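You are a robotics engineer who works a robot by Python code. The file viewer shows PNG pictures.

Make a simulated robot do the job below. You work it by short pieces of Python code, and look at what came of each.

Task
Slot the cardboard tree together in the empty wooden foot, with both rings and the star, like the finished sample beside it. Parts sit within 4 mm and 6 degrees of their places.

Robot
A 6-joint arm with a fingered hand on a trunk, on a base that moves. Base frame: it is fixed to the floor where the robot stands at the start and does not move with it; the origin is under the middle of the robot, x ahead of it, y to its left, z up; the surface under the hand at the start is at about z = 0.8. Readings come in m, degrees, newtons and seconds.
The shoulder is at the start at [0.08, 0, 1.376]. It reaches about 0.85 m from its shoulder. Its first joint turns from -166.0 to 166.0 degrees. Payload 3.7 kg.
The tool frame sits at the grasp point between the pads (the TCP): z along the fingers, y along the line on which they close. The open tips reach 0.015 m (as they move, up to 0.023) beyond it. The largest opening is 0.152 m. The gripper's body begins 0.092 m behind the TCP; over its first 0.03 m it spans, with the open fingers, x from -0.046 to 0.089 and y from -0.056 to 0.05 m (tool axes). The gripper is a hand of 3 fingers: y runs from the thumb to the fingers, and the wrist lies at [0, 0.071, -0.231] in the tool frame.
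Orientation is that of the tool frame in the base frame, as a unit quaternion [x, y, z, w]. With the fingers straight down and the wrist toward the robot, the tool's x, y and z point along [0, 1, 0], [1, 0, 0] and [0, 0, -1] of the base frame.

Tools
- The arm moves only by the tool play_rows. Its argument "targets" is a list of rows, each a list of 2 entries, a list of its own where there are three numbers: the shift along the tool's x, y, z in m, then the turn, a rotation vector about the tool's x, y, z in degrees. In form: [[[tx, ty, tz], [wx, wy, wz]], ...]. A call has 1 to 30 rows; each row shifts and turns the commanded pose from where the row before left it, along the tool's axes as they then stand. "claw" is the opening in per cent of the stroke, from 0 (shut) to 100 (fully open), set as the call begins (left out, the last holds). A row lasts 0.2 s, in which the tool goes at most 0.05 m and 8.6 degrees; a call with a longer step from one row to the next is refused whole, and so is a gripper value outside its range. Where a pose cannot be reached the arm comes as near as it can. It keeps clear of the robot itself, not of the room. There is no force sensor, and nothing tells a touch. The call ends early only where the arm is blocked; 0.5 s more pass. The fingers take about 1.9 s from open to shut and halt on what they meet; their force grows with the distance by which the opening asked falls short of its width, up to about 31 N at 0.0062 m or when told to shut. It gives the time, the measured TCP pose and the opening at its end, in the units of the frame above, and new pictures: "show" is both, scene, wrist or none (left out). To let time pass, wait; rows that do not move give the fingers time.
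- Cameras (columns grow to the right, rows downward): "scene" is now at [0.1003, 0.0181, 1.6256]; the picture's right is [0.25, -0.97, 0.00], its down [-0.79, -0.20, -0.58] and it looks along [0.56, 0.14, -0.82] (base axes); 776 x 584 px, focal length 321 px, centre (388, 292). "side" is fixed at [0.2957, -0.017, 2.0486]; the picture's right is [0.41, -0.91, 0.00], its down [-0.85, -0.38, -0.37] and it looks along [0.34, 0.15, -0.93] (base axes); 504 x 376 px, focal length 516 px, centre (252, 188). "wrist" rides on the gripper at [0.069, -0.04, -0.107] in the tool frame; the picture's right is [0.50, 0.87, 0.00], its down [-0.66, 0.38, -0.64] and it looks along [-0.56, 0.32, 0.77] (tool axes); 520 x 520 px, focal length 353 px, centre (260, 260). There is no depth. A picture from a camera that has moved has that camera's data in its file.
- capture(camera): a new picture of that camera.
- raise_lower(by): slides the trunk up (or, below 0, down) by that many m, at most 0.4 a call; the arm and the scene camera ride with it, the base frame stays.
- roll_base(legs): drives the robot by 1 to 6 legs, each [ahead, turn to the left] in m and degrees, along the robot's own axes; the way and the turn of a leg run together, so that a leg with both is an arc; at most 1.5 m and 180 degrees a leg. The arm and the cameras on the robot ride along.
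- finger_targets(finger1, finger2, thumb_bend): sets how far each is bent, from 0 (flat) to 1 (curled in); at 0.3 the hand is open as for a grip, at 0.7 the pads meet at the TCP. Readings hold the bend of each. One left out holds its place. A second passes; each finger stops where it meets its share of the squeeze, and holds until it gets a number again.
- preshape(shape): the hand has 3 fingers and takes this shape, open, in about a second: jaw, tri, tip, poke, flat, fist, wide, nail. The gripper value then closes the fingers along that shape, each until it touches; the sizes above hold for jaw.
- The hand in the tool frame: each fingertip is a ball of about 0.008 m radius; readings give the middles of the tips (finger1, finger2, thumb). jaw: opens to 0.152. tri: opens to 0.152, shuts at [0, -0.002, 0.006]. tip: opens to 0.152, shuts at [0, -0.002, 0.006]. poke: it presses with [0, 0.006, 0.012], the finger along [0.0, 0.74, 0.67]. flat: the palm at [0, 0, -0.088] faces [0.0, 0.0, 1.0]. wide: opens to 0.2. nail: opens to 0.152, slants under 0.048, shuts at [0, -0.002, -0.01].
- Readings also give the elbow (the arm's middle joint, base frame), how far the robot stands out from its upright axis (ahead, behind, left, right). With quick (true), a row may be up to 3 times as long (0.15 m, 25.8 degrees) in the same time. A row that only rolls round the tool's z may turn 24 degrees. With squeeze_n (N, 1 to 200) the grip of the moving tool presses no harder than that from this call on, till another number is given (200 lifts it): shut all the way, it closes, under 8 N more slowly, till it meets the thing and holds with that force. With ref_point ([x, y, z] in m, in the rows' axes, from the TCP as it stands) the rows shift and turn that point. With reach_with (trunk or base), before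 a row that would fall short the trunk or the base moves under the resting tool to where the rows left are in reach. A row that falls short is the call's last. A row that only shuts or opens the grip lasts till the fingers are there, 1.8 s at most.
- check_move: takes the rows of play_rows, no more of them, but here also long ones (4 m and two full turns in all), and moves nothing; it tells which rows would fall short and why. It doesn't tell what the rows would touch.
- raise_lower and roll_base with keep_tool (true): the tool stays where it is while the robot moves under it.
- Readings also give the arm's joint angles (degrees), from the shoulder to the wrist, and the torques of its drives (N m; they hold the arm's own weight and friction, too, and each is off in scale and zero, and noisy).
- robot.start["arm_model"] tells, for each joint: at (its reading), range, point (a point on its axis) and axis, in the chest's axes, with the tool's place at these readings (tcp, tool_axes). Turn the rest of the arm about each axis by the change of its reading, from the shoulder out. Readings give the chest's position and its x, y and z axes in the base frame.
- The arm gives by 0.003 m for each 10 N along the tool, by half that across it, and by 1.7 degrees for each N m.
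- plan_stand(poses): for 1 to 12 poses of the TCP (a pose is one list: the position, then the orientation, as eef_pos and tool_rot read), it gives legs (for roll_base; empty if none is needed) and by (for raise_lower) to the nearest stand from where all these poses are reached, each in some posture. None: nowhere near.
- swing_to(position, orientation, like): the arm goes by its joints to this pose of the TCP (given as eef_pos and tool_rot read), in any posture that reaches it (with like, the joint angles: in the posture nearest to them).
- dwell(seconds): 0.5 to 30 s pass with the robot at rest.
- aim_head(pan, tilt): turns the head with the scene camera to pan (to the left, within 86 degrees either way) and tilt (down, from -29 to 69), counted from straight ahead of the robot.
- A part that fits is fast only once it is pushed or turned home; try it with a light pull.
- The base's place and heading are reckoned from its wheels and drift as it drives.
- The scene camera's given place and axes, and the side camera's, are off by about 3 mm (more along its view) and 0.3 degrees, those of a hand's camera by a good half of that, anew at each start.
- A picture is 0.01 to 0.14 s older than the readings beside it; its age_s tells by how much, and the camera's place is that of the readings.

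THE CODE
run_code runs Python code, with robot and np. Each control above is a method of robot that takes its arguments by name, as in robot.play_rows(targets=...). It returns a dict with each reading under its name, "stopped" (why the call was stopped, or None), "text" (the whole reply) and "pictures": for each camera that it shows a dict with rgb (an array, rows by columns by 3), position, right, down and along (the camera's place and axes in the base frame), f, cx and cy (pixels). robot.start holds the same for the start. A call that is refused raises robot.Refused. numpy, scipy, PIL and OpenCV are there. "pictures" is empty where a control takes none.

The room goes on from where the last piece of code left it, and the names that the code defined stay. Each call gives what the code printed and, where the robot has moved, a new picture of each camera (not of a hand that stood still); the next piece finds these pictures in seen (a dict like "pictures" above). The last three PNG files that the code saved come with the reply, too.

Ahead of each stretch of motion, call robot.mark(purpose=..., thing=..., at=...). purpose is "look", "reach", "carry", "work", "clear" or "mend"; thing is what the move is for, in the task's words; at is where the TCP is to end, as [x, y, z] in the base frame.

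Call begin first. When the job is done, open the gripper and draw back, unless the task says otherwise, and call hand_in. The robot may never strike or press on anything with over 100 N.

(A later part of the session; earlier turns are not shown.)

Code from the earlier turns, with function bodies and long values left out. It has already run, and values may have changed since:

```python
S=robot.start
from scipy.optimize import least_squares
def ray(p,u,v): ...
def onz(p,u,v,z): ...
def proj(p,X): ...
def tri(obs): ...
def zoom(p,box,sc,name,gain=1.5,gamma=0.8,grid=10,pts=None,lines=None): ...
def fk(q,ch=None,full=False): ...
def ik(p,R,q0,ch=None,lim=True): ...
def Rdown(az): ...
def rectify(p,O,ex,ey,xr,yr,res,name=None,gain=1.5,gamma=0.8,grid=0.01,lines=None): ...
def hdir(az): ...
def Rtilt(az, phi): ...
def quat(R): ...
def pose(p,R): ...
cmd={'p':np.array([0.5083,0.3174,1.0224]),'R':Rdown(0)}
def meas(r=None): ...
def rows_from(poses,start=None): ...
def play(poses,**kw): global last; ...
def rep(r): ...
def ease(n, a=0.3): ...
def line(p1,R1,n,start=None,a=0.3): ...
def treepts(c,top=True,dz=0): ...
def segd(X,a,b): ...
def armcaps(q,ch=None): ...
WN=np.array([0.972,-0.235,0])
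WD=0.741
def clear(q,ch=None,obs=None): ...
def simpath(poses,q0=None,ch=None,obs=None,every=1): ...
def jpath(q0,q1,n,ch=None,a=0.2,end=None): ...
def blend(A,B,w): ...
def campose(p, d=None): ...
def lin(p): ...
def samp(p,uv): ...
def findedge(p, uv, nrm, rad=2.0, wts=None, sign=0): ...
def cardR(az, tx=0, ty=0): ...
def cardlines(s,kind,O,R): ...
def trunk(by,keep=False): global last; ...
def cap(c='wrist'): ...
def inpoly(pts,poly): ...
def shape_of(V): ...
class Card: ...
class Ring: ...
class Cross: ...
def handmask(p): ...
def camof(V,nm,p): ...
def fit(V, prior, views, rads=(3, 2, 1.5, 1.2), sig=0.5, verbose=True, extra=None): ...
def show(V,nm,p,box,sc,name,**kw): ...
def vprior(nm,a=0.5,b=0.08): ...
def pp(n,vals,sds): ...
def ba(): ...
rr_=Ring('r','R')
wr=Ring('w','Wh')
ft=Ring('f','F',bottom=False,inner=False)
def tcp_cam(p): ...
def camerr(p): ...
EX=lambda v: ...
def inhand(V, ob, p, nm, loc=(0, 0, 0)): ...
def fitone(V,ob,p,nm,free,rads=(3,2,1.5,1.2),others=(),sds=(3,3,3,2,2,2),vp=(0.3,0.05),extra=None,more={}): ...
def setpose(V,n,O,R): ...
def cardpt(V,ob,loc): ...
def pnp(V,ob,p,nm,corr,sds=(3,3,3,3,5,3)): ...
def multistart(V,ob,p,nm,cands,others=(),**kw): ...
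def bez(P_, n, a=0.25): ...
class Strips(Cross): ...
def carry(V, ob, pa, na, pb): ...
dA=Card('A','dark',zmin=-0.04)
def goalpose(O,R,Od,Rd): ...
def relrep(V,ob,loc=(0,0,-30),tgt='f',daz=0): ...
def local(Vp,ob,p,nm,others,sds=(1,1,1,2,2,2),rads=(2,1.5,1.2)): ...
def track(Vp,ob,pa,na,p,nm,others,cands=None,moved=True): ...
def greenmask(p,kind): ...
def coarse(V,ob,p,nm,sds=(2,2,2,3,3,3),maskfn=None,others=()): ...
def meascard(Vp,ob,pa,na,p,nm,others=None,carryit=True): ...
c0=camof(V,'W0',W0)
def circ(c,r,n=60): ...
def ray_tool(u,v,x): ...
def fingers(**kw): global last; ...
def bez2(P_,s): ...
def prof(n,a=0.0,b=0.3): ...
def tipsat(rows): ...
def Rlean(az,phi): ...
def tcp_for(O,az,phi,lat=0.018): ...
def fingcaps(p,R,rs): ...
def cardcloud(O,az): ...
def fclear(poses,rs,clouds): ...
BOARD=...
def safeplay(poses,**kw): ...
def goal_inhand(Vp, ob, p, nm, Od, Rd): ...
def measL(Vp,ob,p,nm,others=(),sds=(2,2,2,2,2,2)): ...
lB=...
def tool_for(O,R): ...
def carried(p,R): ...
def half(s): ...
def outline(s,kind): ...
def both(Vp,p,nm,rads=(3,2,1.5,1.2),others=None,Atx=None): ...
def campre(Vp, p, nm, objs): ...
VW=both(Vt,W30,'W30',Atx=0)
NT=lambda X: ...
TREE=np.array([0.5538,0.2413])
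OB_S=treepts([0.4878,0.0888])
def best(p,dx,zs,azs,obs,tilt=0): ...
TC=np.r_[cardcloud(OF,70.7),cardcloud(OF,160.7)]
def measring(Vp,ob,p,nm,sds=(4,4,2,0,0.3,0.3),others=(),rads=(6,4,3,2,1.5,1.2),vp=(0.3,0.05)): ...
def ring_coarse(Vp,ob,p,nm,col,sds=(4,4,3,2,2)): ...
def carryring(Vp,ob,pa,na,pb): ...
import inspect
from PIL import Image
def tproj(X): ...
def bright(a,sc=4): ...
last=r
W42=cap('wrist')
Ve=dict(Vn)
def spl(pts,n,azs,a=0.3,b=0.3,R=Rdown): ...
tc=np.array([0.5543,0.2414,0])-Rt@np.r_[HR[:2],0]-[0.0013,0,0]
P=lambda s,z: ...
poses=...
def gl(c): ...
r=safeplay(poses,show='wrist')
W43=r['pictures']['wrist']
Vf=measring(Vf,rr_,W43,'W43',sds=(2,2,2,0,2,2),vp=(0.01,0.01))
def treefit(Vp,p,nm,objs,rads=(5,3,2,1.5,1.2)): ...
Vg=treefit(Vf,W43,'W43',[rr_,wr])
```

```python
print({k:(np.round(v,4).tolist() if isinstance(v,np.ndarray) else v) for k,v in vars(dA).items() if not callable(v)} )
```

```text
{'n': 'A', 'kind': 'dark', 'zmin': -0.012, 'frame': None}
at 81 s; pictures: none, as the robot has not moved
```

```python
print((outline(shape_of(Vg),'dark')*1000).round(1).tolist());print(shape_of(Vg))
goal=cmd['p']+[-0.00165,0.001,0];goal[2]=0.8905
R=cmd['R'];ps_=cmd['p'].copy()
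zs=np.r_[ps_[2]+(goal[2]-ps_[2])*prof(9,0.25,0.6)]
poses=[(np.r_[ps_[:2]+(goal[:2]-ps_[:2])*min(1,(k+1)/3),z],R) for k,z in enumerate(zs)]
print(zs.round(4));print(fclear(poses,(0.058,0.057,0.062),{'TC':TC,'S':OB_S}));print(fclear(poses[-1:],(0.07,0.07,0.07),{'TC':TC,'S':OB_S}))
simpath(poses,every=4,obs=np.vstack([OB_S,TC]))
```

```text
[[13.9, -30.0], [13.9, 0.0], [62.0, 0.0], [52.0, 21.8], [43.2, 21.8], [43.2, 24.4], [32.0, 42.1], [41.0, 42.1], [34.0, 66.0], [25.0, 66.0], [25.0, 68.6], [16.0, 84.1], [22.8, 84.1], [10.9, 110.1], [5.9, 110.1], [5.9, 121.6], [4.4, 124.1], [3.2, 124.1], [1.8, 120.1], [1.8, 46.9], [-1.8, 46.9], [-1.8, 120.1], [-3.2, 124.1], [-4.4, 124.1], [-5.9, 121.6], [-5.9, 110.1], [-10.9, 110.1], [-22.8, 84.1], [-16.0, 84.1], [-25.0, 68.6], [-25.0, 66.0], [-34.0, 66.0], [-41.0, 42.1], [-32.0, 42.1], [-43.2, 24.4], [-43.2, 21.8], [-52.0, 21.8], [-62.0, 0.0], [-13.9, 0.0], [-13.9, -30.0]]
{'tab': np.float64(13.85407649816587), 'tabL': np.float64(30.033818787807075), 'w0': np.float64(62.00811423601594), 'h1': np.float64(21.843637118280476), 'w1': np.float64(51.97083085451596), 'w1i': np.float64(44.75578858126324), 'h2': np.float64(42.06339576394701), 'w2i': np.float64(32.04080842916287), 'w2': np.float64(40.98101408153799), 'h3': np.float64(65.9893366647545), 'w3': np.float64(33.98647658731818), 'w3i': np.float64(26.452099404056113), 'h4': np.float64(84.11640257977476), 'w4i': np.float64(16.020316828130618), 'w4': np.float64(22.83037862106494), 'h5': np.float64(110.0501113873438), 'w5': np.float64(10.927651283674285), 'peg': np.float64(5.943600364536025), 'h6': np.float64(124.12772494540901), 'slot': np.float64(1.75892499562871), 'hs': np.float64(46.87334951340918), 't': np.float64(3.099510087585693), 'hl': np.float64(46.915371010180294)}
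[0.9512 0.9427 0.9324 0.9221 0.912  0.9037 0.8974 0.893  0.8905]
{'TC': [27, 22, 17, 15, 13, 11, 10, 5, 3], 'S': [66, 66, 65, 63, 57, 53, 50, 49, 48]}
{'TC': [3], 'S': [38]}
0 [0.55  0.243 0.951] [ -35.   38.  103.  -25. -106. -155.] err 0.0 clear obs 0.054 wall 0.193
4 [0.549 0.243 0.912] [ -35.   34.  101.  -25. -100. -152.] err 0.0 clear obs 0.015 wall 0.194
8 [0.549 0.243 0.89 ] [ -35.   31.   99.  -24.  -97. -151.] err 0.0 clear obs -0.006 wall 0.194
at 81 s; pictures: none, as the robot has not moved
```

```python
robot.mark(purpose='carry',thing='red ring',at=goal.tolist())
r=safeplay(poses,show='wrist')
W44=r['pictures']['wrist'];camerr(W44)
Vh=carryring(Vg,rr_,W43,'W43',W44)
Vh=treefit(Vh,W44,'W44',[rr_]);print('ring',rr_.pose(Vh)[0]*1000,inhand(Vh,rr_,W44,'W44')[0]*1000)
show(Vh,'W44',W44,(60,20,460,520),2.6,'/tmp/a.png')
```

```text
stopped None t 83.7 pos [0.5493 0.2415 0.8906] err mm [ 0.8 -1.9  0.1] rot err [-0.08 -0.08 -0.16] w 0.0987
 q [-35.2, 31.3, 0.0, 99.4, -24.5, -97.1, -150.8] chest [0.0483, -0.0006, 1.2504] tips [[0.05, 0.0291, 0.0062], [-0.0497, 0.0277, 0.0055], [-0.0001, -0.0608, 0.0062]] bend [0.44, 0.45, 0.43] tq [0.51, 10.48, -0.97, 4.09, -0.45, 0.74, -0.09]
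cam-derived tcp [0.5503 0.2432 0.8907] minus cmd mm [ 1.73 -0.24  0.22] rot [ 0.05 -0.07 -0.12]
W44/B n708 0.26 | W44/A n655 0.23 | W44/f n10 0.15 | W44/r n630 0.53
Bx 553.51(0.17), By 241.75(0.29), Bz 851.96(0.17), Baz 160.95(0.10), Btx -0.09(0.10), Bty 0.01(0.10), Ax 553.55(0.17), Ay 241.42(0.28), Az 851.94(0.17), Aaz 70.85(0.11), Atx 0.02(0.10), Aty -0.10(0.10), rx 552.81(0.18), ry 242.02(0.29), rz 882.69(0.18), rtx 0.07(0.14), rty -0.23(0.12)
22 [553.52 241.55 873.95]
42 [553.51 241.52 893.95]
66 [553.5  241.48 917.95]
110 [553.48 241.4  961.95]
124 [553.48 241.38 975.95]
ring [552.8149 242.0162 882.6946] [ 0.8751 -2.696   7.3138]
at 84 s; pictures: scene, wrist, side, a.png
```

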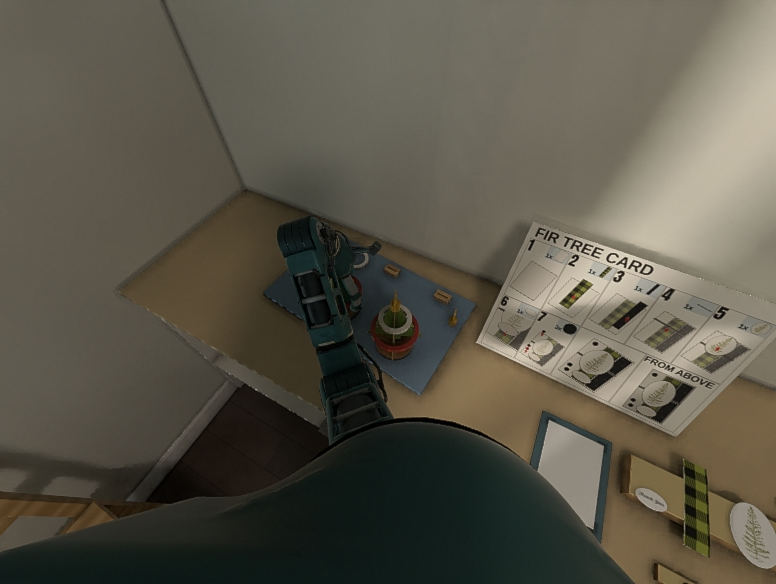

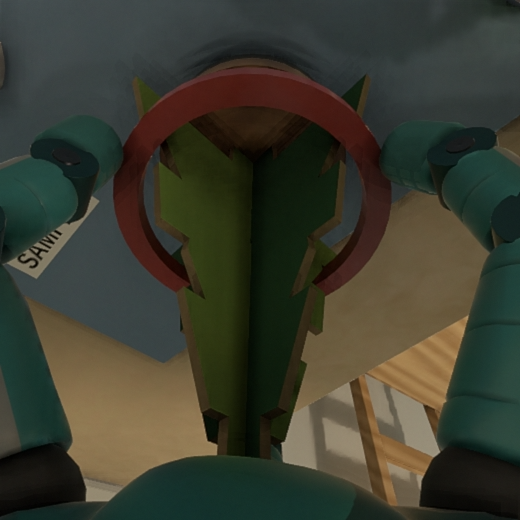

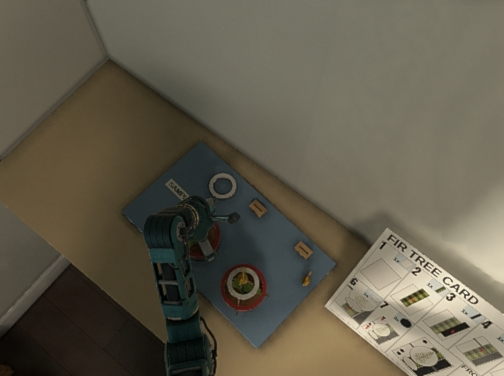

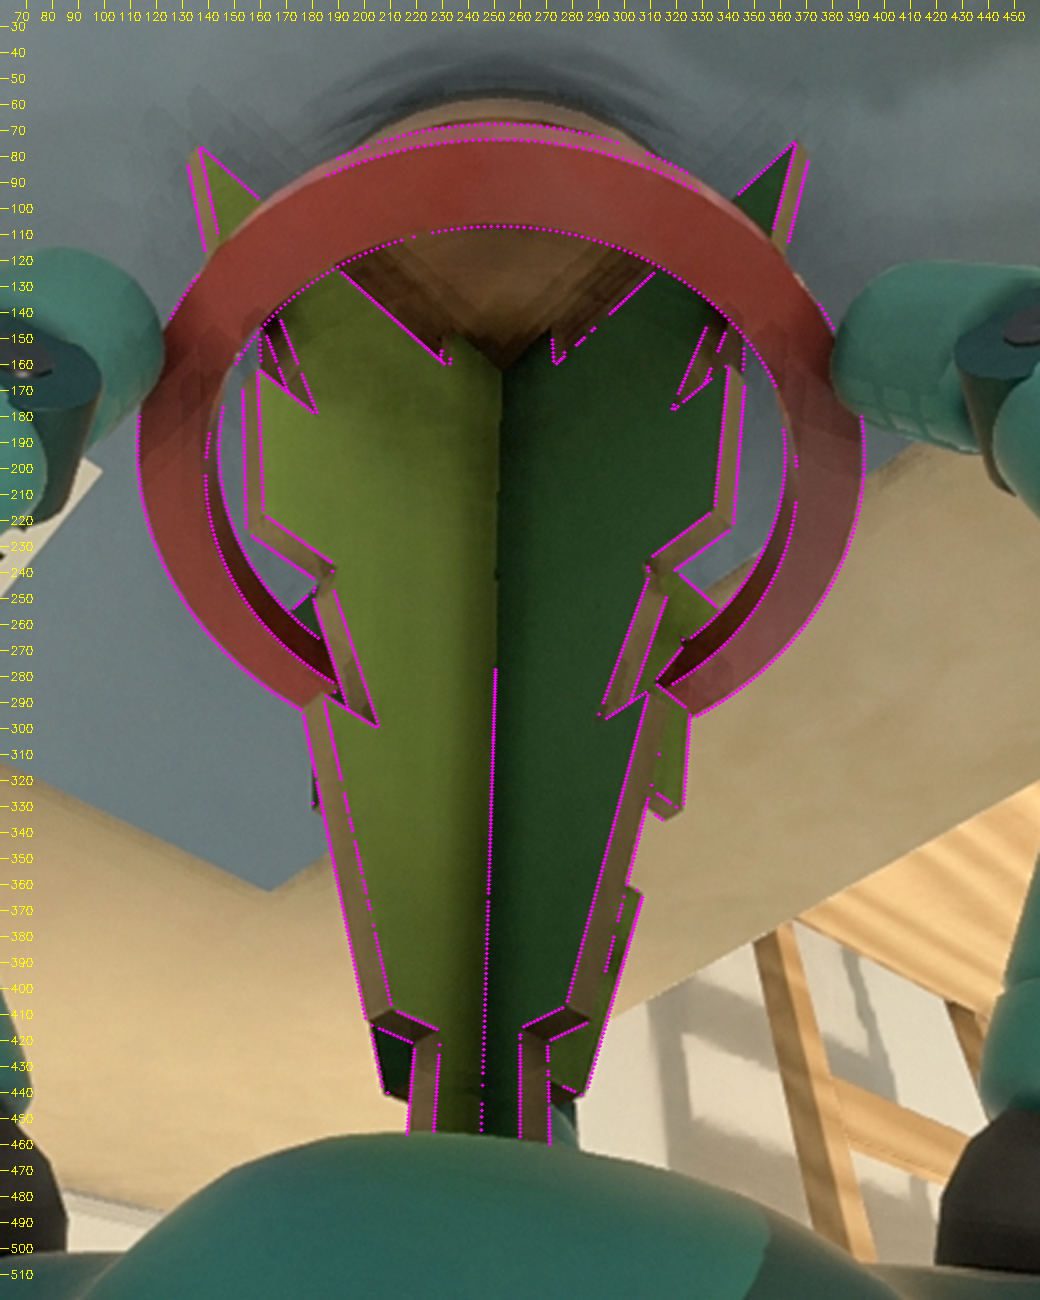

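```python
goal=cmd['p']+[0.0005,-0.0004,-0.0010]
robot.mark(purpose='carry',thing='red ring',at=goal.tolist())
r=safeplay([(goal,cmd['R'])],show='none')
robot.mark(purpose='clear',thing='red ring',at=(goal+[0,0,0.012]).tolist())
r=safeplay([(goal,cmd['R']),(goal+[0,0,0.003],cmd['R']),(goal+[0,0,0.012],cmd['R'])],claw=80,show='wrist')
W45=r['pictures']['wrist'];camerr(W45)
Vi=dict(Vh);Vi['rz']=881.6;Vi['rx']=553.4;Vi['ry']=241.6
Vi=treefit(Vi,W45,'W45',[rr_]);print('ring',rr_.pose(Vi)[0]*1000)
show(Vi,'W45',W45,(60,20,460,520),2.6,'/tmp/a.png')
```

```text
stopped None t 84.5 pos [0.5488 0.2419 0.8892] err mm [-0.2 -1.1 -0.3] rot err [-0.08 -0.08 -0.16] w 0.0987
 q [-35.1, 31.1, 0.0, 99.4, -24.4, -96.9, -150.8] chest [0.0482, -0.0006, 1.2504] tips [[0.05, 0.0291, 0.0062], [-0.0497, 0.0277, 0.0055], [-0.0001, -0.0608, 0.0062]] bend [0.44, 0.45, 0.43] tq [0.5, 10.86, -1.58, 4.23, -0.3, 0.69, -0.11]
stopped None t 86.6 pos [0.5492 0.2419 0.9007] err mm [ 0.2 -1.1 -0.8] rot err [-0.08 -0.08 -0.16] w 0.1204
 q [-35.3, 32.2, 0.0, 100.2, -24.6, -98.6, -151.5] chest [0.0482, -0.0005, 1.2504] tips [[0.0605, 0.0354, 0.0058], [-0.059, 0.0348, 0.0063], [-0.0002, -0.0692, 0.0065]] bend [0.38, 0.38, 0.39] tq [-0.19, 10.44, -1.2, 3.78, -0.27, 0.72, 0.05]
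cam-derived tcp [0.5486 0.2438 0.8995] minus cmd mm [-0.43  0.77 -1.95] rot [-0.04 -0.16 -0.1 ]
W45/B n364 0.48 | W45/A n553 0.20 | W45/f n10 0.31 | W45/r n560 0.54
Bx 553.28(0.18), By 241.64(0.29), Bz 852.08(0.19), Baz 161.46(0.11), Btx 0.09(0.10), Bty -1.19(0.10), Ax 553.50(0.17), Ay 241.47(0.28), Az 851.79(0.18), Aaz 70.71(0.11), Atx 0.00(0.10), Aty -0.07(0.11), rx 553.21(0.19), ry 241.72(0.29), rz 881.21(0.19), rtx 0.62(0.14), rty 0.28(0.13)
22 [553.61 241.48 873.93]
42 [553.81 241.42 893.93]
66 [554.05 241.35 917.93]
110 [554.48 241.21 961.93]
124 [554.62 241.16 975.92]
ring [553.2098 241.7242 881.2058]
at 87 s; pictures: scene, wrist, side, a.png
```

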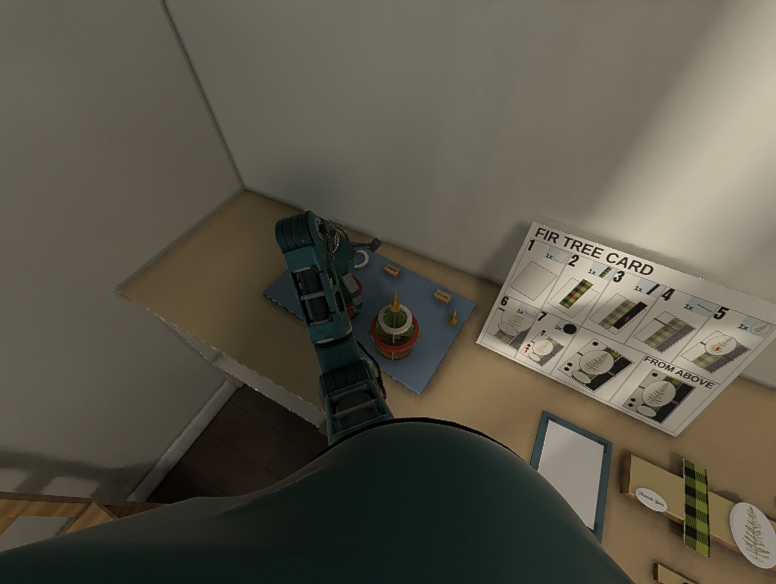

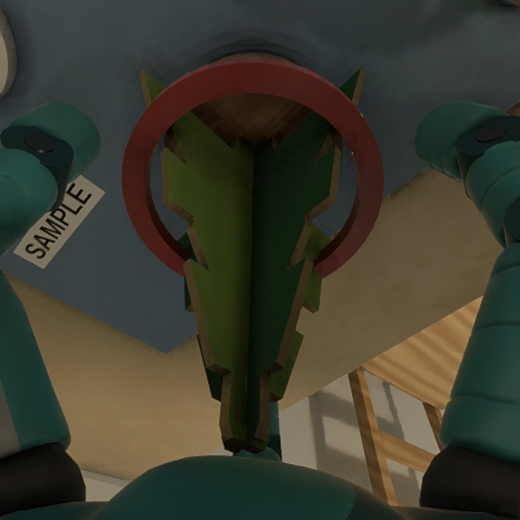

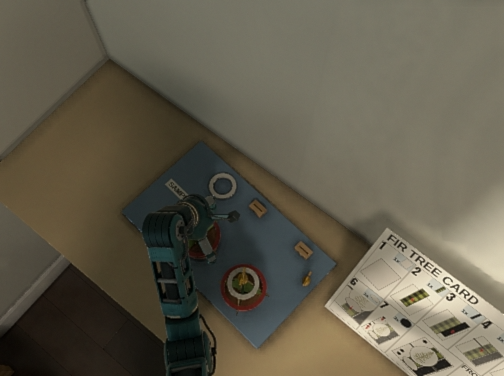

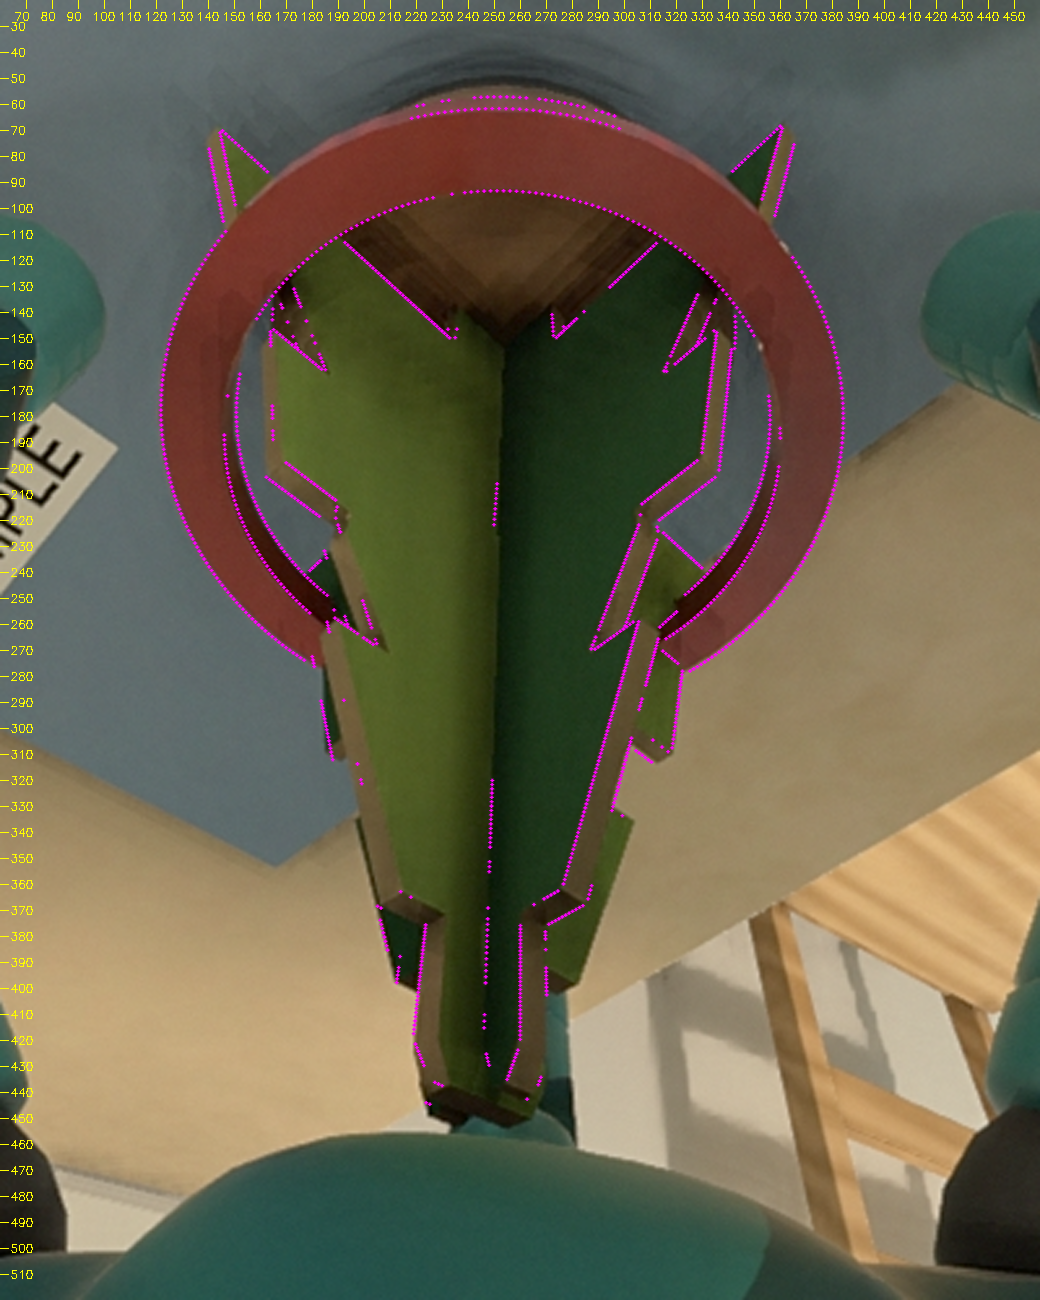

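```python
Vi=dict(Vh);Vi['rz']=881.4;Vi['rx']=553.4;Vi['ry']=241.6
Vi=fit(Vi,vprior('W45',2,0.15),{'W45':(W45,[dA,rr_])},rads=(8,5,3,2),verbose=False)
Vi=treefit(Vi,W45,'W45',[rr_],rads=(2,1.5,1.2));print('ring',rr_.pose(Vi)[0]*1000)
th=np.linspace(0,2*np.pi,80)
ringpts=lambda c,ri,ro,z0,z1:np.array([[c[0]+r*np.cos(t),c[1]+r*np.sin(t),z] for t in th for r in(ri,ro) for z in(z0,z1)])
TC2=np.vstack([TC,ringpts(TREE,0.0433,0.0527,0.874,0.8815)])
def wallclear(poses,rs): return [int(1000*min(WD-max(a@WN,b@WN)-r for a,b,r in fingcaps(p,R,rs))) for p,R in poses]
s_=cmd['p'].copy();wg=np.array([0.7106-0.0012,0.2579+0.0005+0.0,0.868]);dd=wg[:2]-s_[:2]
P=lambda s,z:np.r_[s_[:2]+dd*s,z]
poses=spl([s_,P(0.02,0.94),P(0.17,0.972),P(0.45,0.975),P(0.8,0.94),P(0.97,0.895),P(1,0.868)],12,[175.7,175.7,176,177,179,180,180],a=0.25,b=0.35)
print(np.round([p for p,R in poses],3))
print(fclear(poses,(0.069,)*3,{'TC':TC2,'S':OB_S,'B':BOARD}),wallclear(poses,(0.069,)*3))
simpath(poses+[(np.r_[wg[:2],0.8255],Rdown(180))],every=2,obs=np.vstack([OB_S,TC2]))
print(fclear([(np.r_[wg[:2],0.8255],Rdown(180))],(0.049,)*3,{'TC':TC2,'S':OB_S,'B':BOARD}))
print(robot.check_move(targets=rows_from(poses+[(np.r_[wg[:2],0.8255],Rdown(180))]))['text'][:200])
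```

```text
W45/B n650 0.25 | W45/A n604 0.21 | W45/f n10 0.29 | W45/r n569 0.53
Bx 553.49(0.17), By 241.86(0.28), Bz 851.94(0.18), Baz 160.92(0.10), Btx -0.02(0.10), Bty 0.04(0.10), Ax 553.46(0.17), Ay 241.55(0.28), Az 851.83(0.18), Aaz 70.73(0.11), Atx -0.04(0.10), Aty -0.01(0.10), rx 553.19(0.18), ry 241.84(0.29), rz 881.34(0.19), rtx 0.63(0.14), rty 0.28(0.13)
22 [553.46 241.71 873.88]
42 [553.45 241.71 893.88]
66 [553.43 241.71 917.88]
110 [553.4  241.71 961.88]
124 [553.39 241.71 975.88]
ring [553.1876 241.8351 881.3366]
[[0.549 0.243 0.911]
 [0.551 0.243 0.929]
 [0.559 0.244 0.956]
 [0.581 0.246 0.973]
 [0.61  0.249 0.975]
 [0.638 0.252 0.971]
 [0.662 0.254 0.955]
 [0.683 0.256 0.934]
 [0.698 0.257 0.91 ]
 [0.706 0.258 0.89 ]
 [0.709 0.258 0.876]
 [0.709 0.258 0.868]]
{'TC': [16, 25, 35, 32, 36, 45, 52, 59, 60, 61, 58, 57], 'S': [48, 55, 66, 80, 98, 118, 133, 141, 147, 147, 147, 147], 'B': [289, 294, 300, 303, 303, 304, 304, 304, 305, 306, 306, 305]} [178, 177, 169, 148, 121, 94, 72, 52, 38, 31, 28, 27]
0 [0.549 0.243 0.911] [ -35.   33.  101.  -25. -100. -152.] err 0.0 clear obs 0.014 wall 0.194
2 [0.559 0.244 0.956] [ -35.   39.  101.  -25. -105. -155.] err 0.0 clear obs 0.060 wall 0.184
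4 [0.61  0.249 0.975] [ -32.   47.   88.  -22. -100. -156.] err 0.0 clear obs 0.057 wall 0.135
6 [0.662 0.254 0.955] [ -29.   52.   71.  -19.  -88. -155.] err 0.0 clear obs 0.052 wall 0.084
8 [0.698 0.257 0.91 ] [ -27.   56.   53.  -18.  -73. -153.] err 0.0 clear obs 0.050 wall 0.048
10 [0.709 0.258 0.876] [ -27.   58.   41.  -19.  -64. -150.] err 0.0 clear obs 0.046 wall 0.038
12 [0.709 0.258 0.826] [ -27.   61.   24.  -22.  -50. -144.] err 0.0 clear obs 0.034 wall 0.037
{'TC': [57], 'S': [147], 'B': [310]}
every row is in reach
fingertips at the last pose, as now bent (base frame): [[0.676, 0.196, 0.82], [0.677, 0.316, 0.819], [0.78, 0.256, 0.82]]
at 87 s; pictures: scene, wrist, side
```

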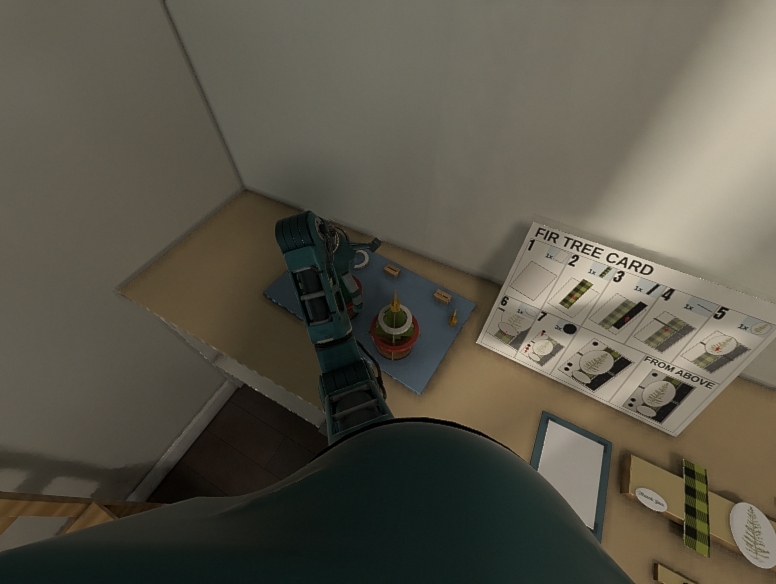

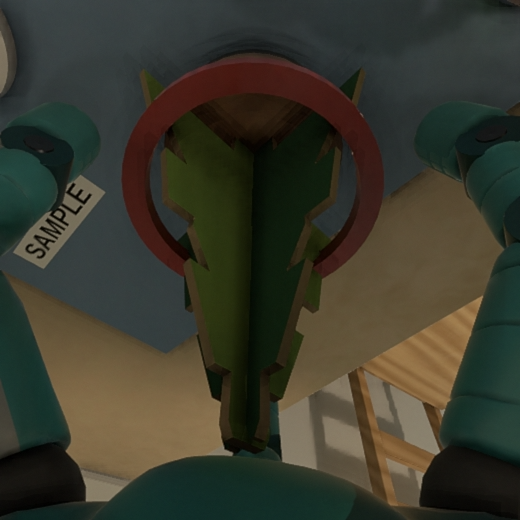

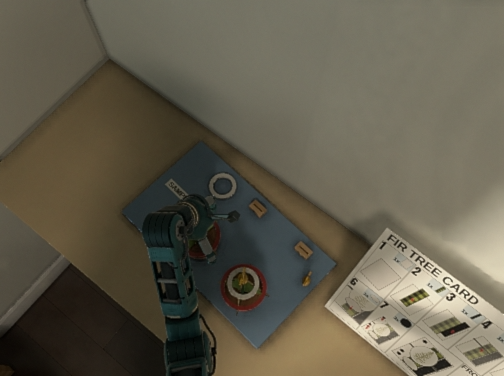

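```python
robot.mark(purpose='reach',thing='white ring',at=[float(wg[0]),float(wg[1]),0.826])
r=safeplay(poses,show='wrist')
W46=r['pictures']['wrist'];camerr(W46)
Vj=dict(Vi);Vj.update(wx=710.5,wy=257.9,wz=819.7,wtx=0,wty=0)
Vj=fit(Vj,vprior('W46',2,0.1),{'W46':(W46,[wr])},rads=(8,5,3,2),verbose=False)
Vj=measring(Vj,wr,W46,'W46',sds=(1,1,0.5,0,0.1,0.1),rads=(3,2,1.5,1.2),vp=(1.5,0.1))
show(Vj,'W46',W46,(60,0,460,400),2.6,'/tmp/a.png')
```

```text
stopped None t 89.5 pos [0.7106 0.2569 0.8678] err mm [ 1.2 -1.5 -0.2] rot err [-0.16  0.16 -0.49] w 0.1204
 q [-26.6, 58.3, 0.0, 39.0, -19.3, -62.1, -149.3] chest [0.0483, -0.0006, 1.2504] tips [[0.0605, 0.0354, 0.0058], [-0.059, 0.0348, 0.0063], [-0.0002, -0.0692, 0.0065]] bend [0.38, 0.38, 0.39] tq [0.49, 14.64, -1.05, 4.52, -0.38, 0.86, 0.02]
cam-derived tcp [0.7122 0.2568 0.8681] minus cmd mm [ 2.78 -1.58  0.08] rot [-0.06  0.22 -0.48]
W46/w n455 0.16
wx 710.63(0.84), wy 257.66(0.84), wz 819.70(0.47), wtx -0.01(0.09), wty 0.01(0.09)
top centre in hand [-0.3079  1.0946 48.3792] normal [ 0.0007  0.0034 -1.    ]
at 90 s; pictures: scene, wrist, side, a.png
```

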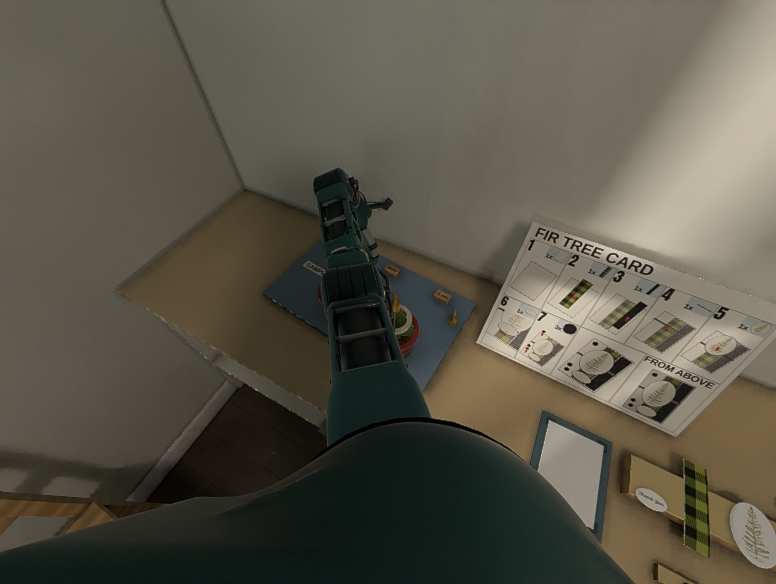

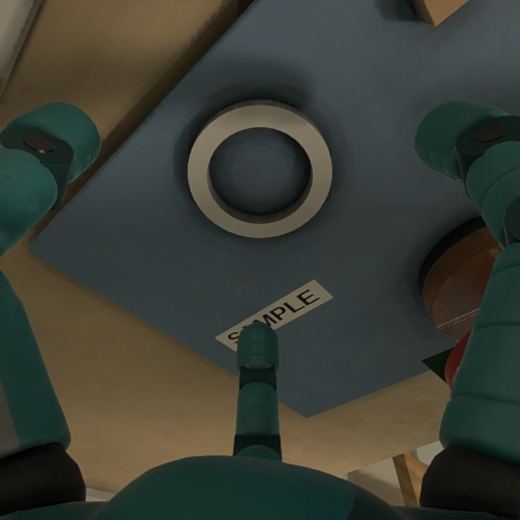

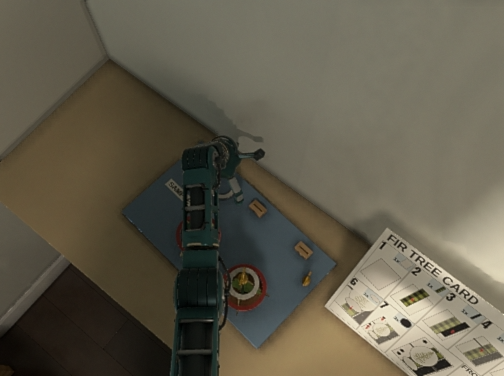

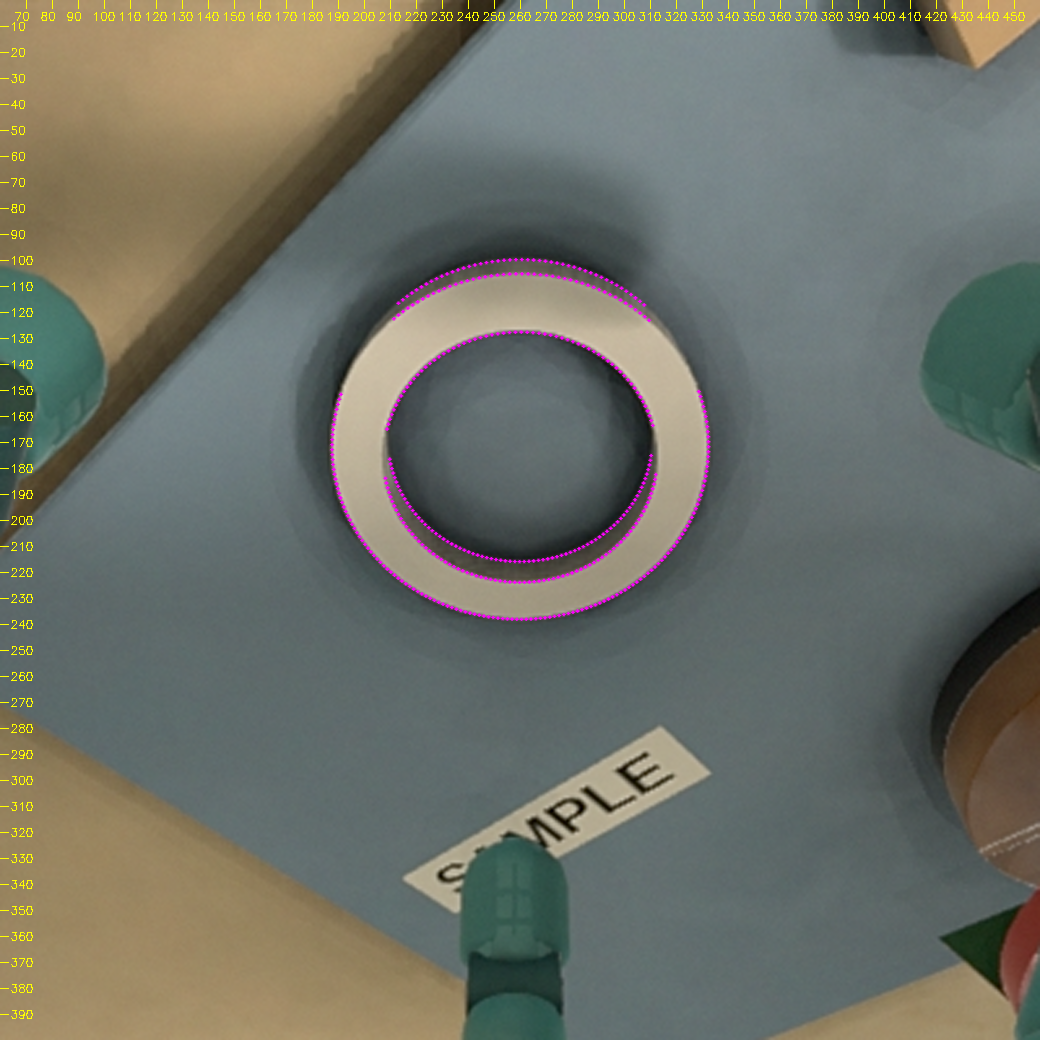

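```python
a,_=inhand(Vj,wr,W46,'W46');R=cmd['R']
goal=cmd['p']+R@np.array([a[0],a[1]+0.0015,0]);goal[2]=0.8250
robot.mark(purpose='reach',thing='white ring',at=goal.tolist())
r=safeplay(line(goal,R,6),claw=54,squeeze_n=10,show='wrist')
W47=r['pictures']['wrist'];camerr(W47)
Vk=fit(dict(Vj),vprior('W47',2,0.1),{'W47':(W47,[wr])},rads=(10,6,3,2),verbose=False)
Vk=measring(Vk,wr,W47,'W47',sds=(1,1,0.5,0,0.1,0.1),rads=(3,2,1.5,1.2),vp=(1.5,0.1))
```

```text
stopped None t 91.2 pos [0.7095 0.2562 0.8266] err mm [ 2.7 -2.5  1.6] rot err [-0.08  0.08 -0.32] w 0.0802
 q [-26.7, 59.6, 0.0, 27.1, -21.7, -52.2, -144.8] chest [0.0473, 0.0002, 1.2511] tips [[0.0412, 0.024, 0.0059], [-0.0414, 0.024, 0.0058], [-0.0001, -0.0503, 0.0059]] bend [0.5, 0.5, 0.48] tq [-0.01, 12.98, -0.89, 3.56, -0.18, 0.42, -0.02]
cam-derived tcp [0.709  0.2578 0.8269] minus cmd mm [ 2.2  -0.96  1.93] rot [-0.05  0.13 -0.21]
W47/w n12 0.76
wx 709.37(0.89), wy 257.00(0.84), wz 820.03(0.48), wtx 0.01(0.10), wty 0.01(0.10)
top centre in hand [2.2397 2.54   3.8592] normal [ 0.0013  0.0014 -1.    ]
at 91 s; pictures: scene, wrist, side
```

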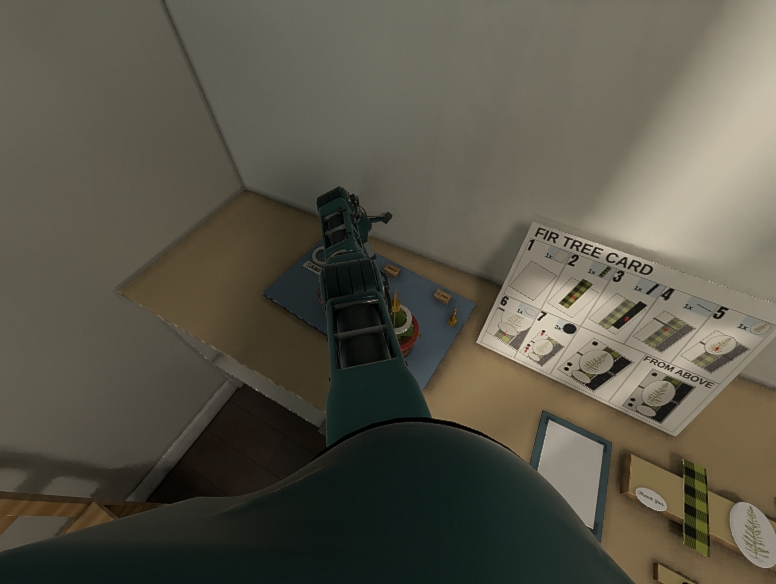

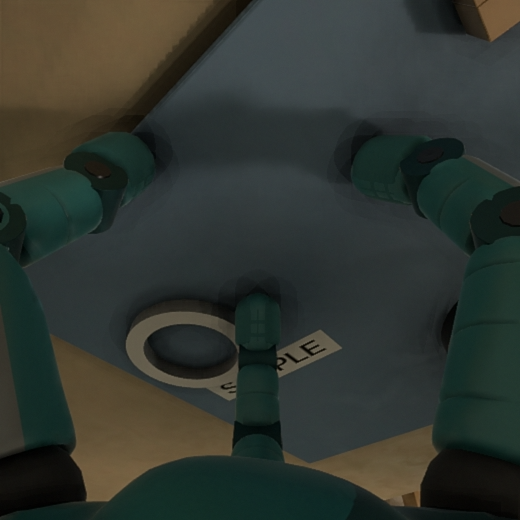

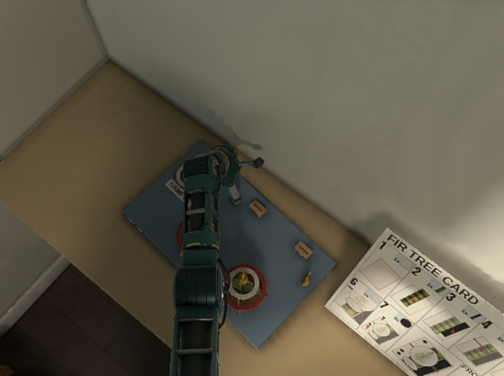

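```python
cam=camof(Vj,'none',W47)
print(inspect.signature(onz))
c0=onz(cam,(185,343),0.8197);print(c0)
Vk=dict(Vj);Vk.update(wx=float(np.ravel(c0)[0])*1000,wy=float(np.ravel(c0)[1])*1000,wz=819.7,wtx=0,wty=0)
Vk=measring(Vk,wr,W47,'W47',sds=(6,6,0.5,0,2,2),rads=(8,5,3,2,1.5,1.2),vp=(0.5,0.05))
show(Vk,'W47',W47,(60,240,400,480),4,'/tmp/a.png')
S=cap('side');Cc=cap('scene')
Image.fromarray(np.hstack([bright(S['rgb'][120:360,100:360],3),bright(Cc['rgb'][170:410,250:510],3)])).save('/tmp/b.png')
print(last['text'])
```

```text
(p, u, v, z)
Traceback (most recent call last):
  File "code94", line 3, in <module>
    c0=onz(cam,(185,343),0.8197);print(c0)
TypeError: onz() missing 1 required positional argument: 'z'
at 91 s; pictures: none, as the robot has not moved
```

```python
c0=onz(cam,185,343,0.8197);print(c0)
Vk=dict(Vj);Vk.update(wx=float(np.ravel(c0)[0])*1000,wy=float(np.ravel(c0)[1])*1000,wz=819.7,wtx=0,wty=0)
Vk=measring(Vk,wr,W47,'W47',sds=(6,6,0.5,0,2,2),rads=(8,5,3,2,1.5,1.2),vp=(0.5,0.05))
show(Vk,'W47',W47,(60,240,400,480),4,'/tmp/a.png')
S_=cap('side');C_=cap('scene')
Image.fromarray(np.hstack([bright(S_['rgb'][120:360,100:360],3),bright(C_['rgb'][170:410,250:510],3)])).save('/tmp/b.png')
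print(last['text'])
```

```text
[0.7059 0.3408 0.8197]
W47/w n149 0.74
wx 706.94(0.55), wy 342.83(0.70), wz 819.65(0.40), wtx 0.25(0.24), wty -0.39(0.20)
top centre in hand [-85.093    2.3527   7.2648] normal [ 0.0053  0.0091 -0.9999]
t: 91.2
eef_pos: [0.7095, 0.2562, 0.8266]
tool_rot: [-0.705, 0.709, 0.0, -0.001]
grip_width: 0.0802
shape: jaw
bend: [0.5, 0.5, 0.48]
fingertips: [[0.0412, 0.024, 0.0059], [-0.0414, 0.024, 0.0058], [-0.0001, -0.0503, 0.0059]]
joint angles: [-26.7, 59.6, 0.0, 27.1, -21.7, -52.2, -144.8]
joint torques: [-0.01, 12.98, -0.89, 3.56, -0.18, 0.42, -0.02]
elbow: [0.4066, 0.1408, 1.1082]
joints allow a turn about the tool's z of: [10.0, -10.0]
trunk travel left (down, up): [-0.611, 0.229]
robot x, y, heading: [0.0462, 0.0006, 0.1]
stands out: [0.742, 0.268, 0.331, 0.304]
chest position: [0.0473, 0.0002, 1.2511]
chest axes: [[1.0, 0.0005, 0.0006], [-0.0005, 1.0, 0.0002], [-0.0006, -0.0002, 1.0]]
head pan, tilt: [14.2, 54.6]
at 91 s; pictures: a.png, b.png
```

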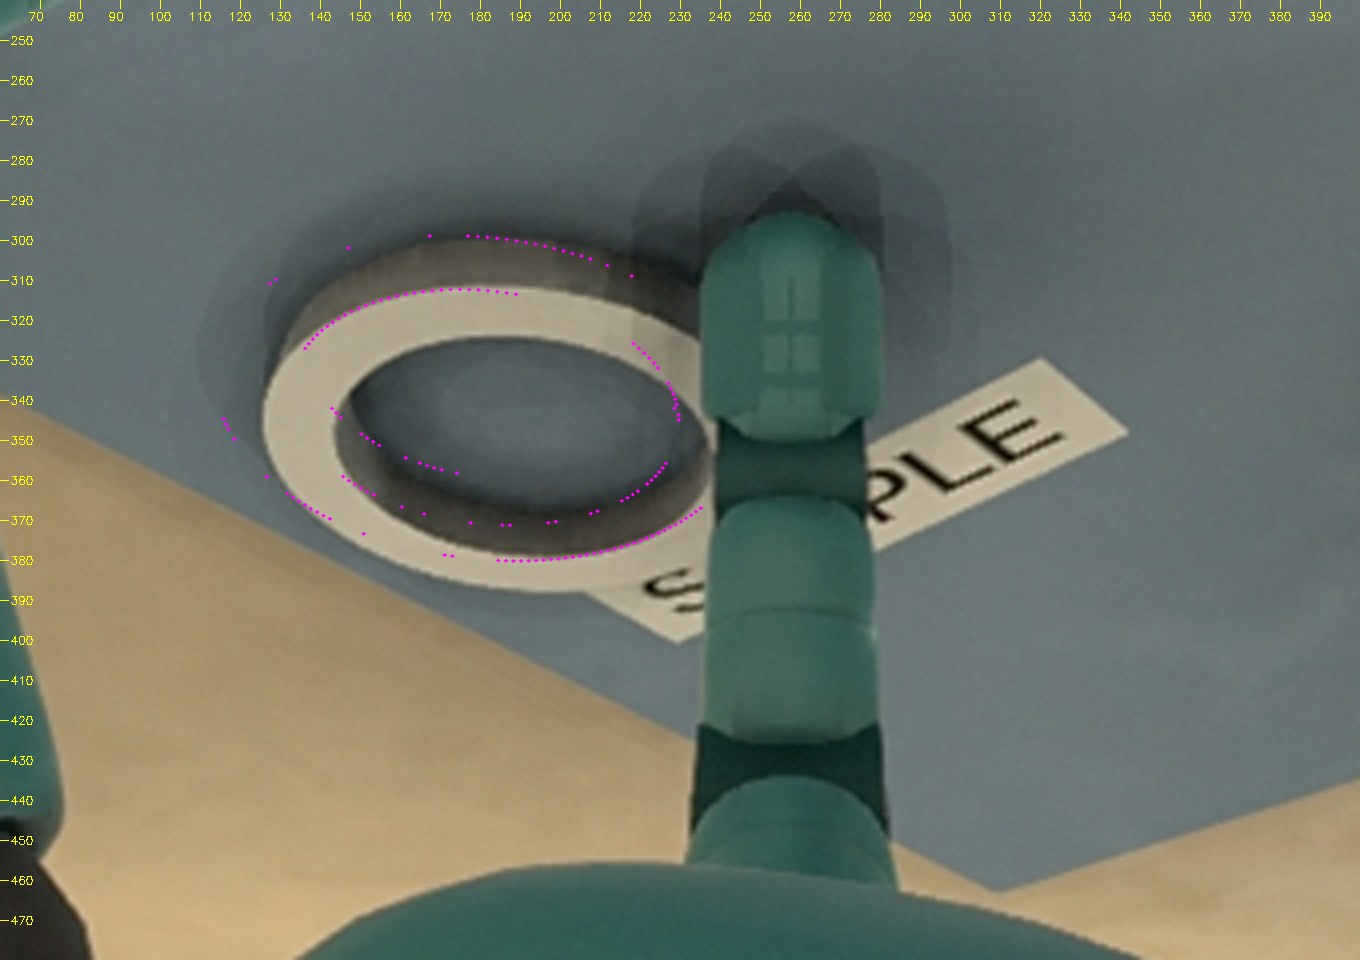

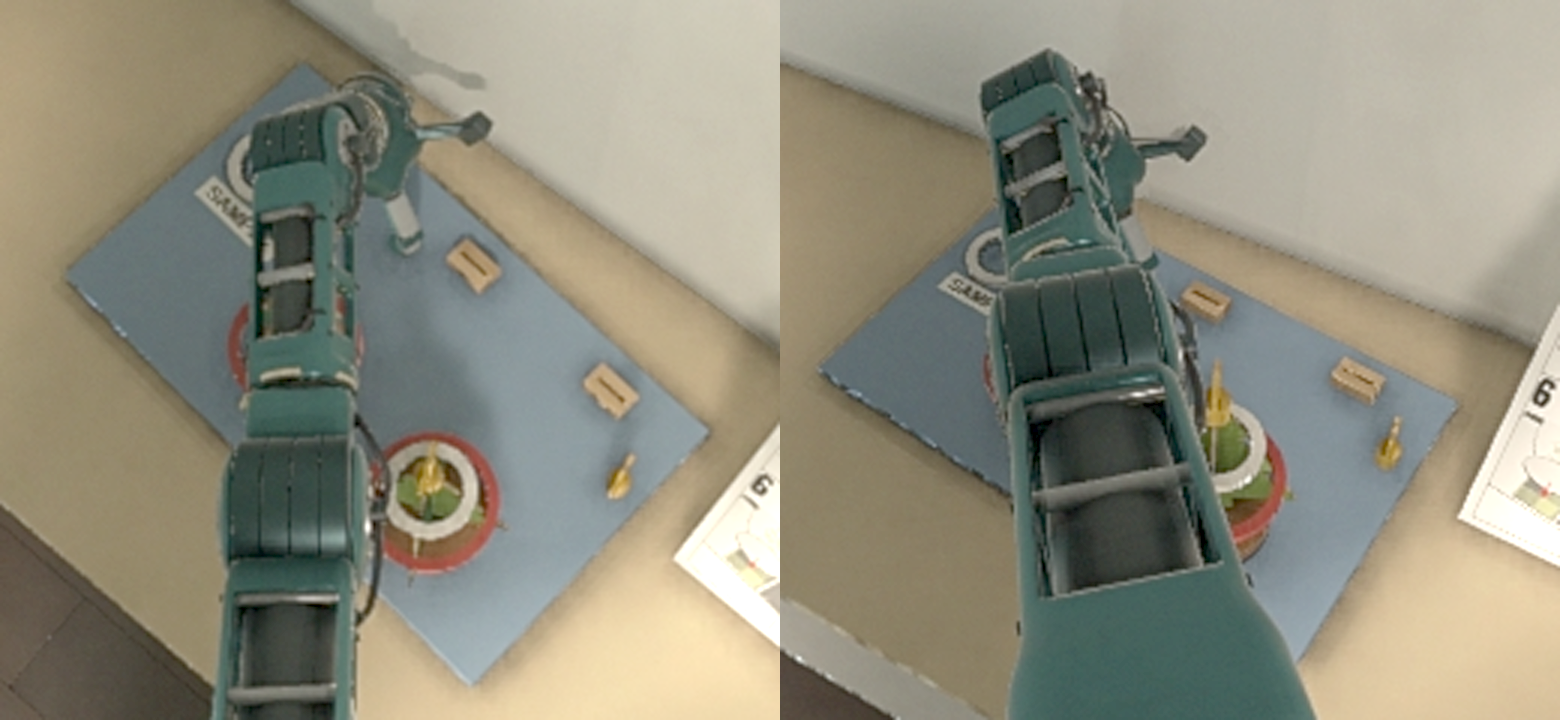

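```python
cam=camof(Vj,'none',W47)
edge=[(126,345),(180,311.5),(200,388),(150,375),(220,319),(140,322)]
X=np.array([onz(cam,u,v,0.8197) for u,v in edge])
so=least_squares(lambda c:np.linalg.norm(X[:,:2]-c,axis=1)-0.03466,[0.70,0.35]);print(so.x,so.fun*1000)
Vk=dict(Vj);Vk.update(wx=so.x[0]*1000,wy=so.x[1]*1000,wz=819.7,wtx=0,wty=0)
Vk=measring(Vk,wr,W47,'W47',sds=(3,3,0.5,0,1,1),rads=(3,2,1.5,1.2),vp=(0.5,0.05))
show(Vk,'W47',W47,(60,240,400,480),4,'/tmp/a.png')
a,_=inhand(Vk,wr,W47,'W47')
for az in (176,184,192,197):
    g_=cmd['p']+cmd['R']@np.array([a[0],a[1]+0.0015,0]);g_[2]=0.825
    print(az,g_,robot.check_move(targets=rows_from([(cmd['p']+[0,0,0.04],cmd['R']),(g_+[0,0,0.04],Rdown(az)),(g_,Rdown(az))]))['text'][:300])
    simpath([(g_,Rdown(az))],obs=np.vstack([OB_S,TC2]))
```

```text
[0.6989 0.3482] [ 0.1503 -0.06    0.0716 -0.9334 -0.8071  0.291 ]
W47/w n332 0.14
wx 699.16(0.52), wy 348.28(0.57), wz 819.70(0.37), wtx -0.11(0.11), wty -0.04(0.11)
top centre in hand [-90.5014  10.1551   7.1719] normal [-0.001   0.0031 -1.    ]
176 [0.6952 0.3492 0.825 ] would fall short: row 2, 3 (row 2: the arm is stretched; short by 0.047 m and 2.0 degrees; no clear posture reaches the last pose from here; it does with the base 0.1 m ahead and 0.0 to the left and the trunk moved by -0.15; it does with the tool turned by [20.0, -23.0, 0.0] degrees about the base a
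0 [0.695 0.349 0.825] [ -35.   65.   13.  -33.  -46. -124.] err 23.9 clear obs 0.051 wall 0.092
184 [0.6952 0.3492 0.825 ] would fall short: row 2, 3 (row 2: the arm is stretched; short by 0.04 m and 2.0 degrees; the last pose is in reach with the trunk moved by -0.15 m; with reach_with the robot looks for a place from which the rows are in reach)
fingertips at the last pose, as now bent (base frame): [[0.676, 0.304, 0.
0 [0.695 0.349 0.825] [ -35.   65.   13.  -28.  -42. -135.] err 20.3 clear obs 0.048 wall 0.082
192 [0.6952 0.3492 0.825 ] would fall short: row 2, 3 (row 2: the arm is stretched; short by 0.034 m and 4.0 degrees; the last pose is in reach with the trunk moved by -0.1 m; with reach_with the robot looks for a place from which the rows are in reach)
fingertips at the last pose, as now bent (base frame): [[0.682, 0.302, 0.
0 [0.695 0.349 0.825] [ -34.   65.   13.  -21.  -39. -146.] err 17.4 clear obs 0.045 wall 0.074
197 [0.6952 0.3492 0.825 ] would fall short: row 2, 3 (row 2: the arm is stretched; short by 0.028 m and 5.0 degrees; the last pose is in reach with the trunk moved by -0.1 m; with reach_with the robot looks for a place from which the rows are in reach)
fingertips at the last pose, as now bent (base frame): [[0.686, 0.301, 0.
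0 [0.695 0.349 0.825] [ -33.   65.   13.  -17.  -38. -154.] err 16.1 clear obs 0.043 wall 0.069
at 91 s; pictures: scene, wrist, side, a.png
```

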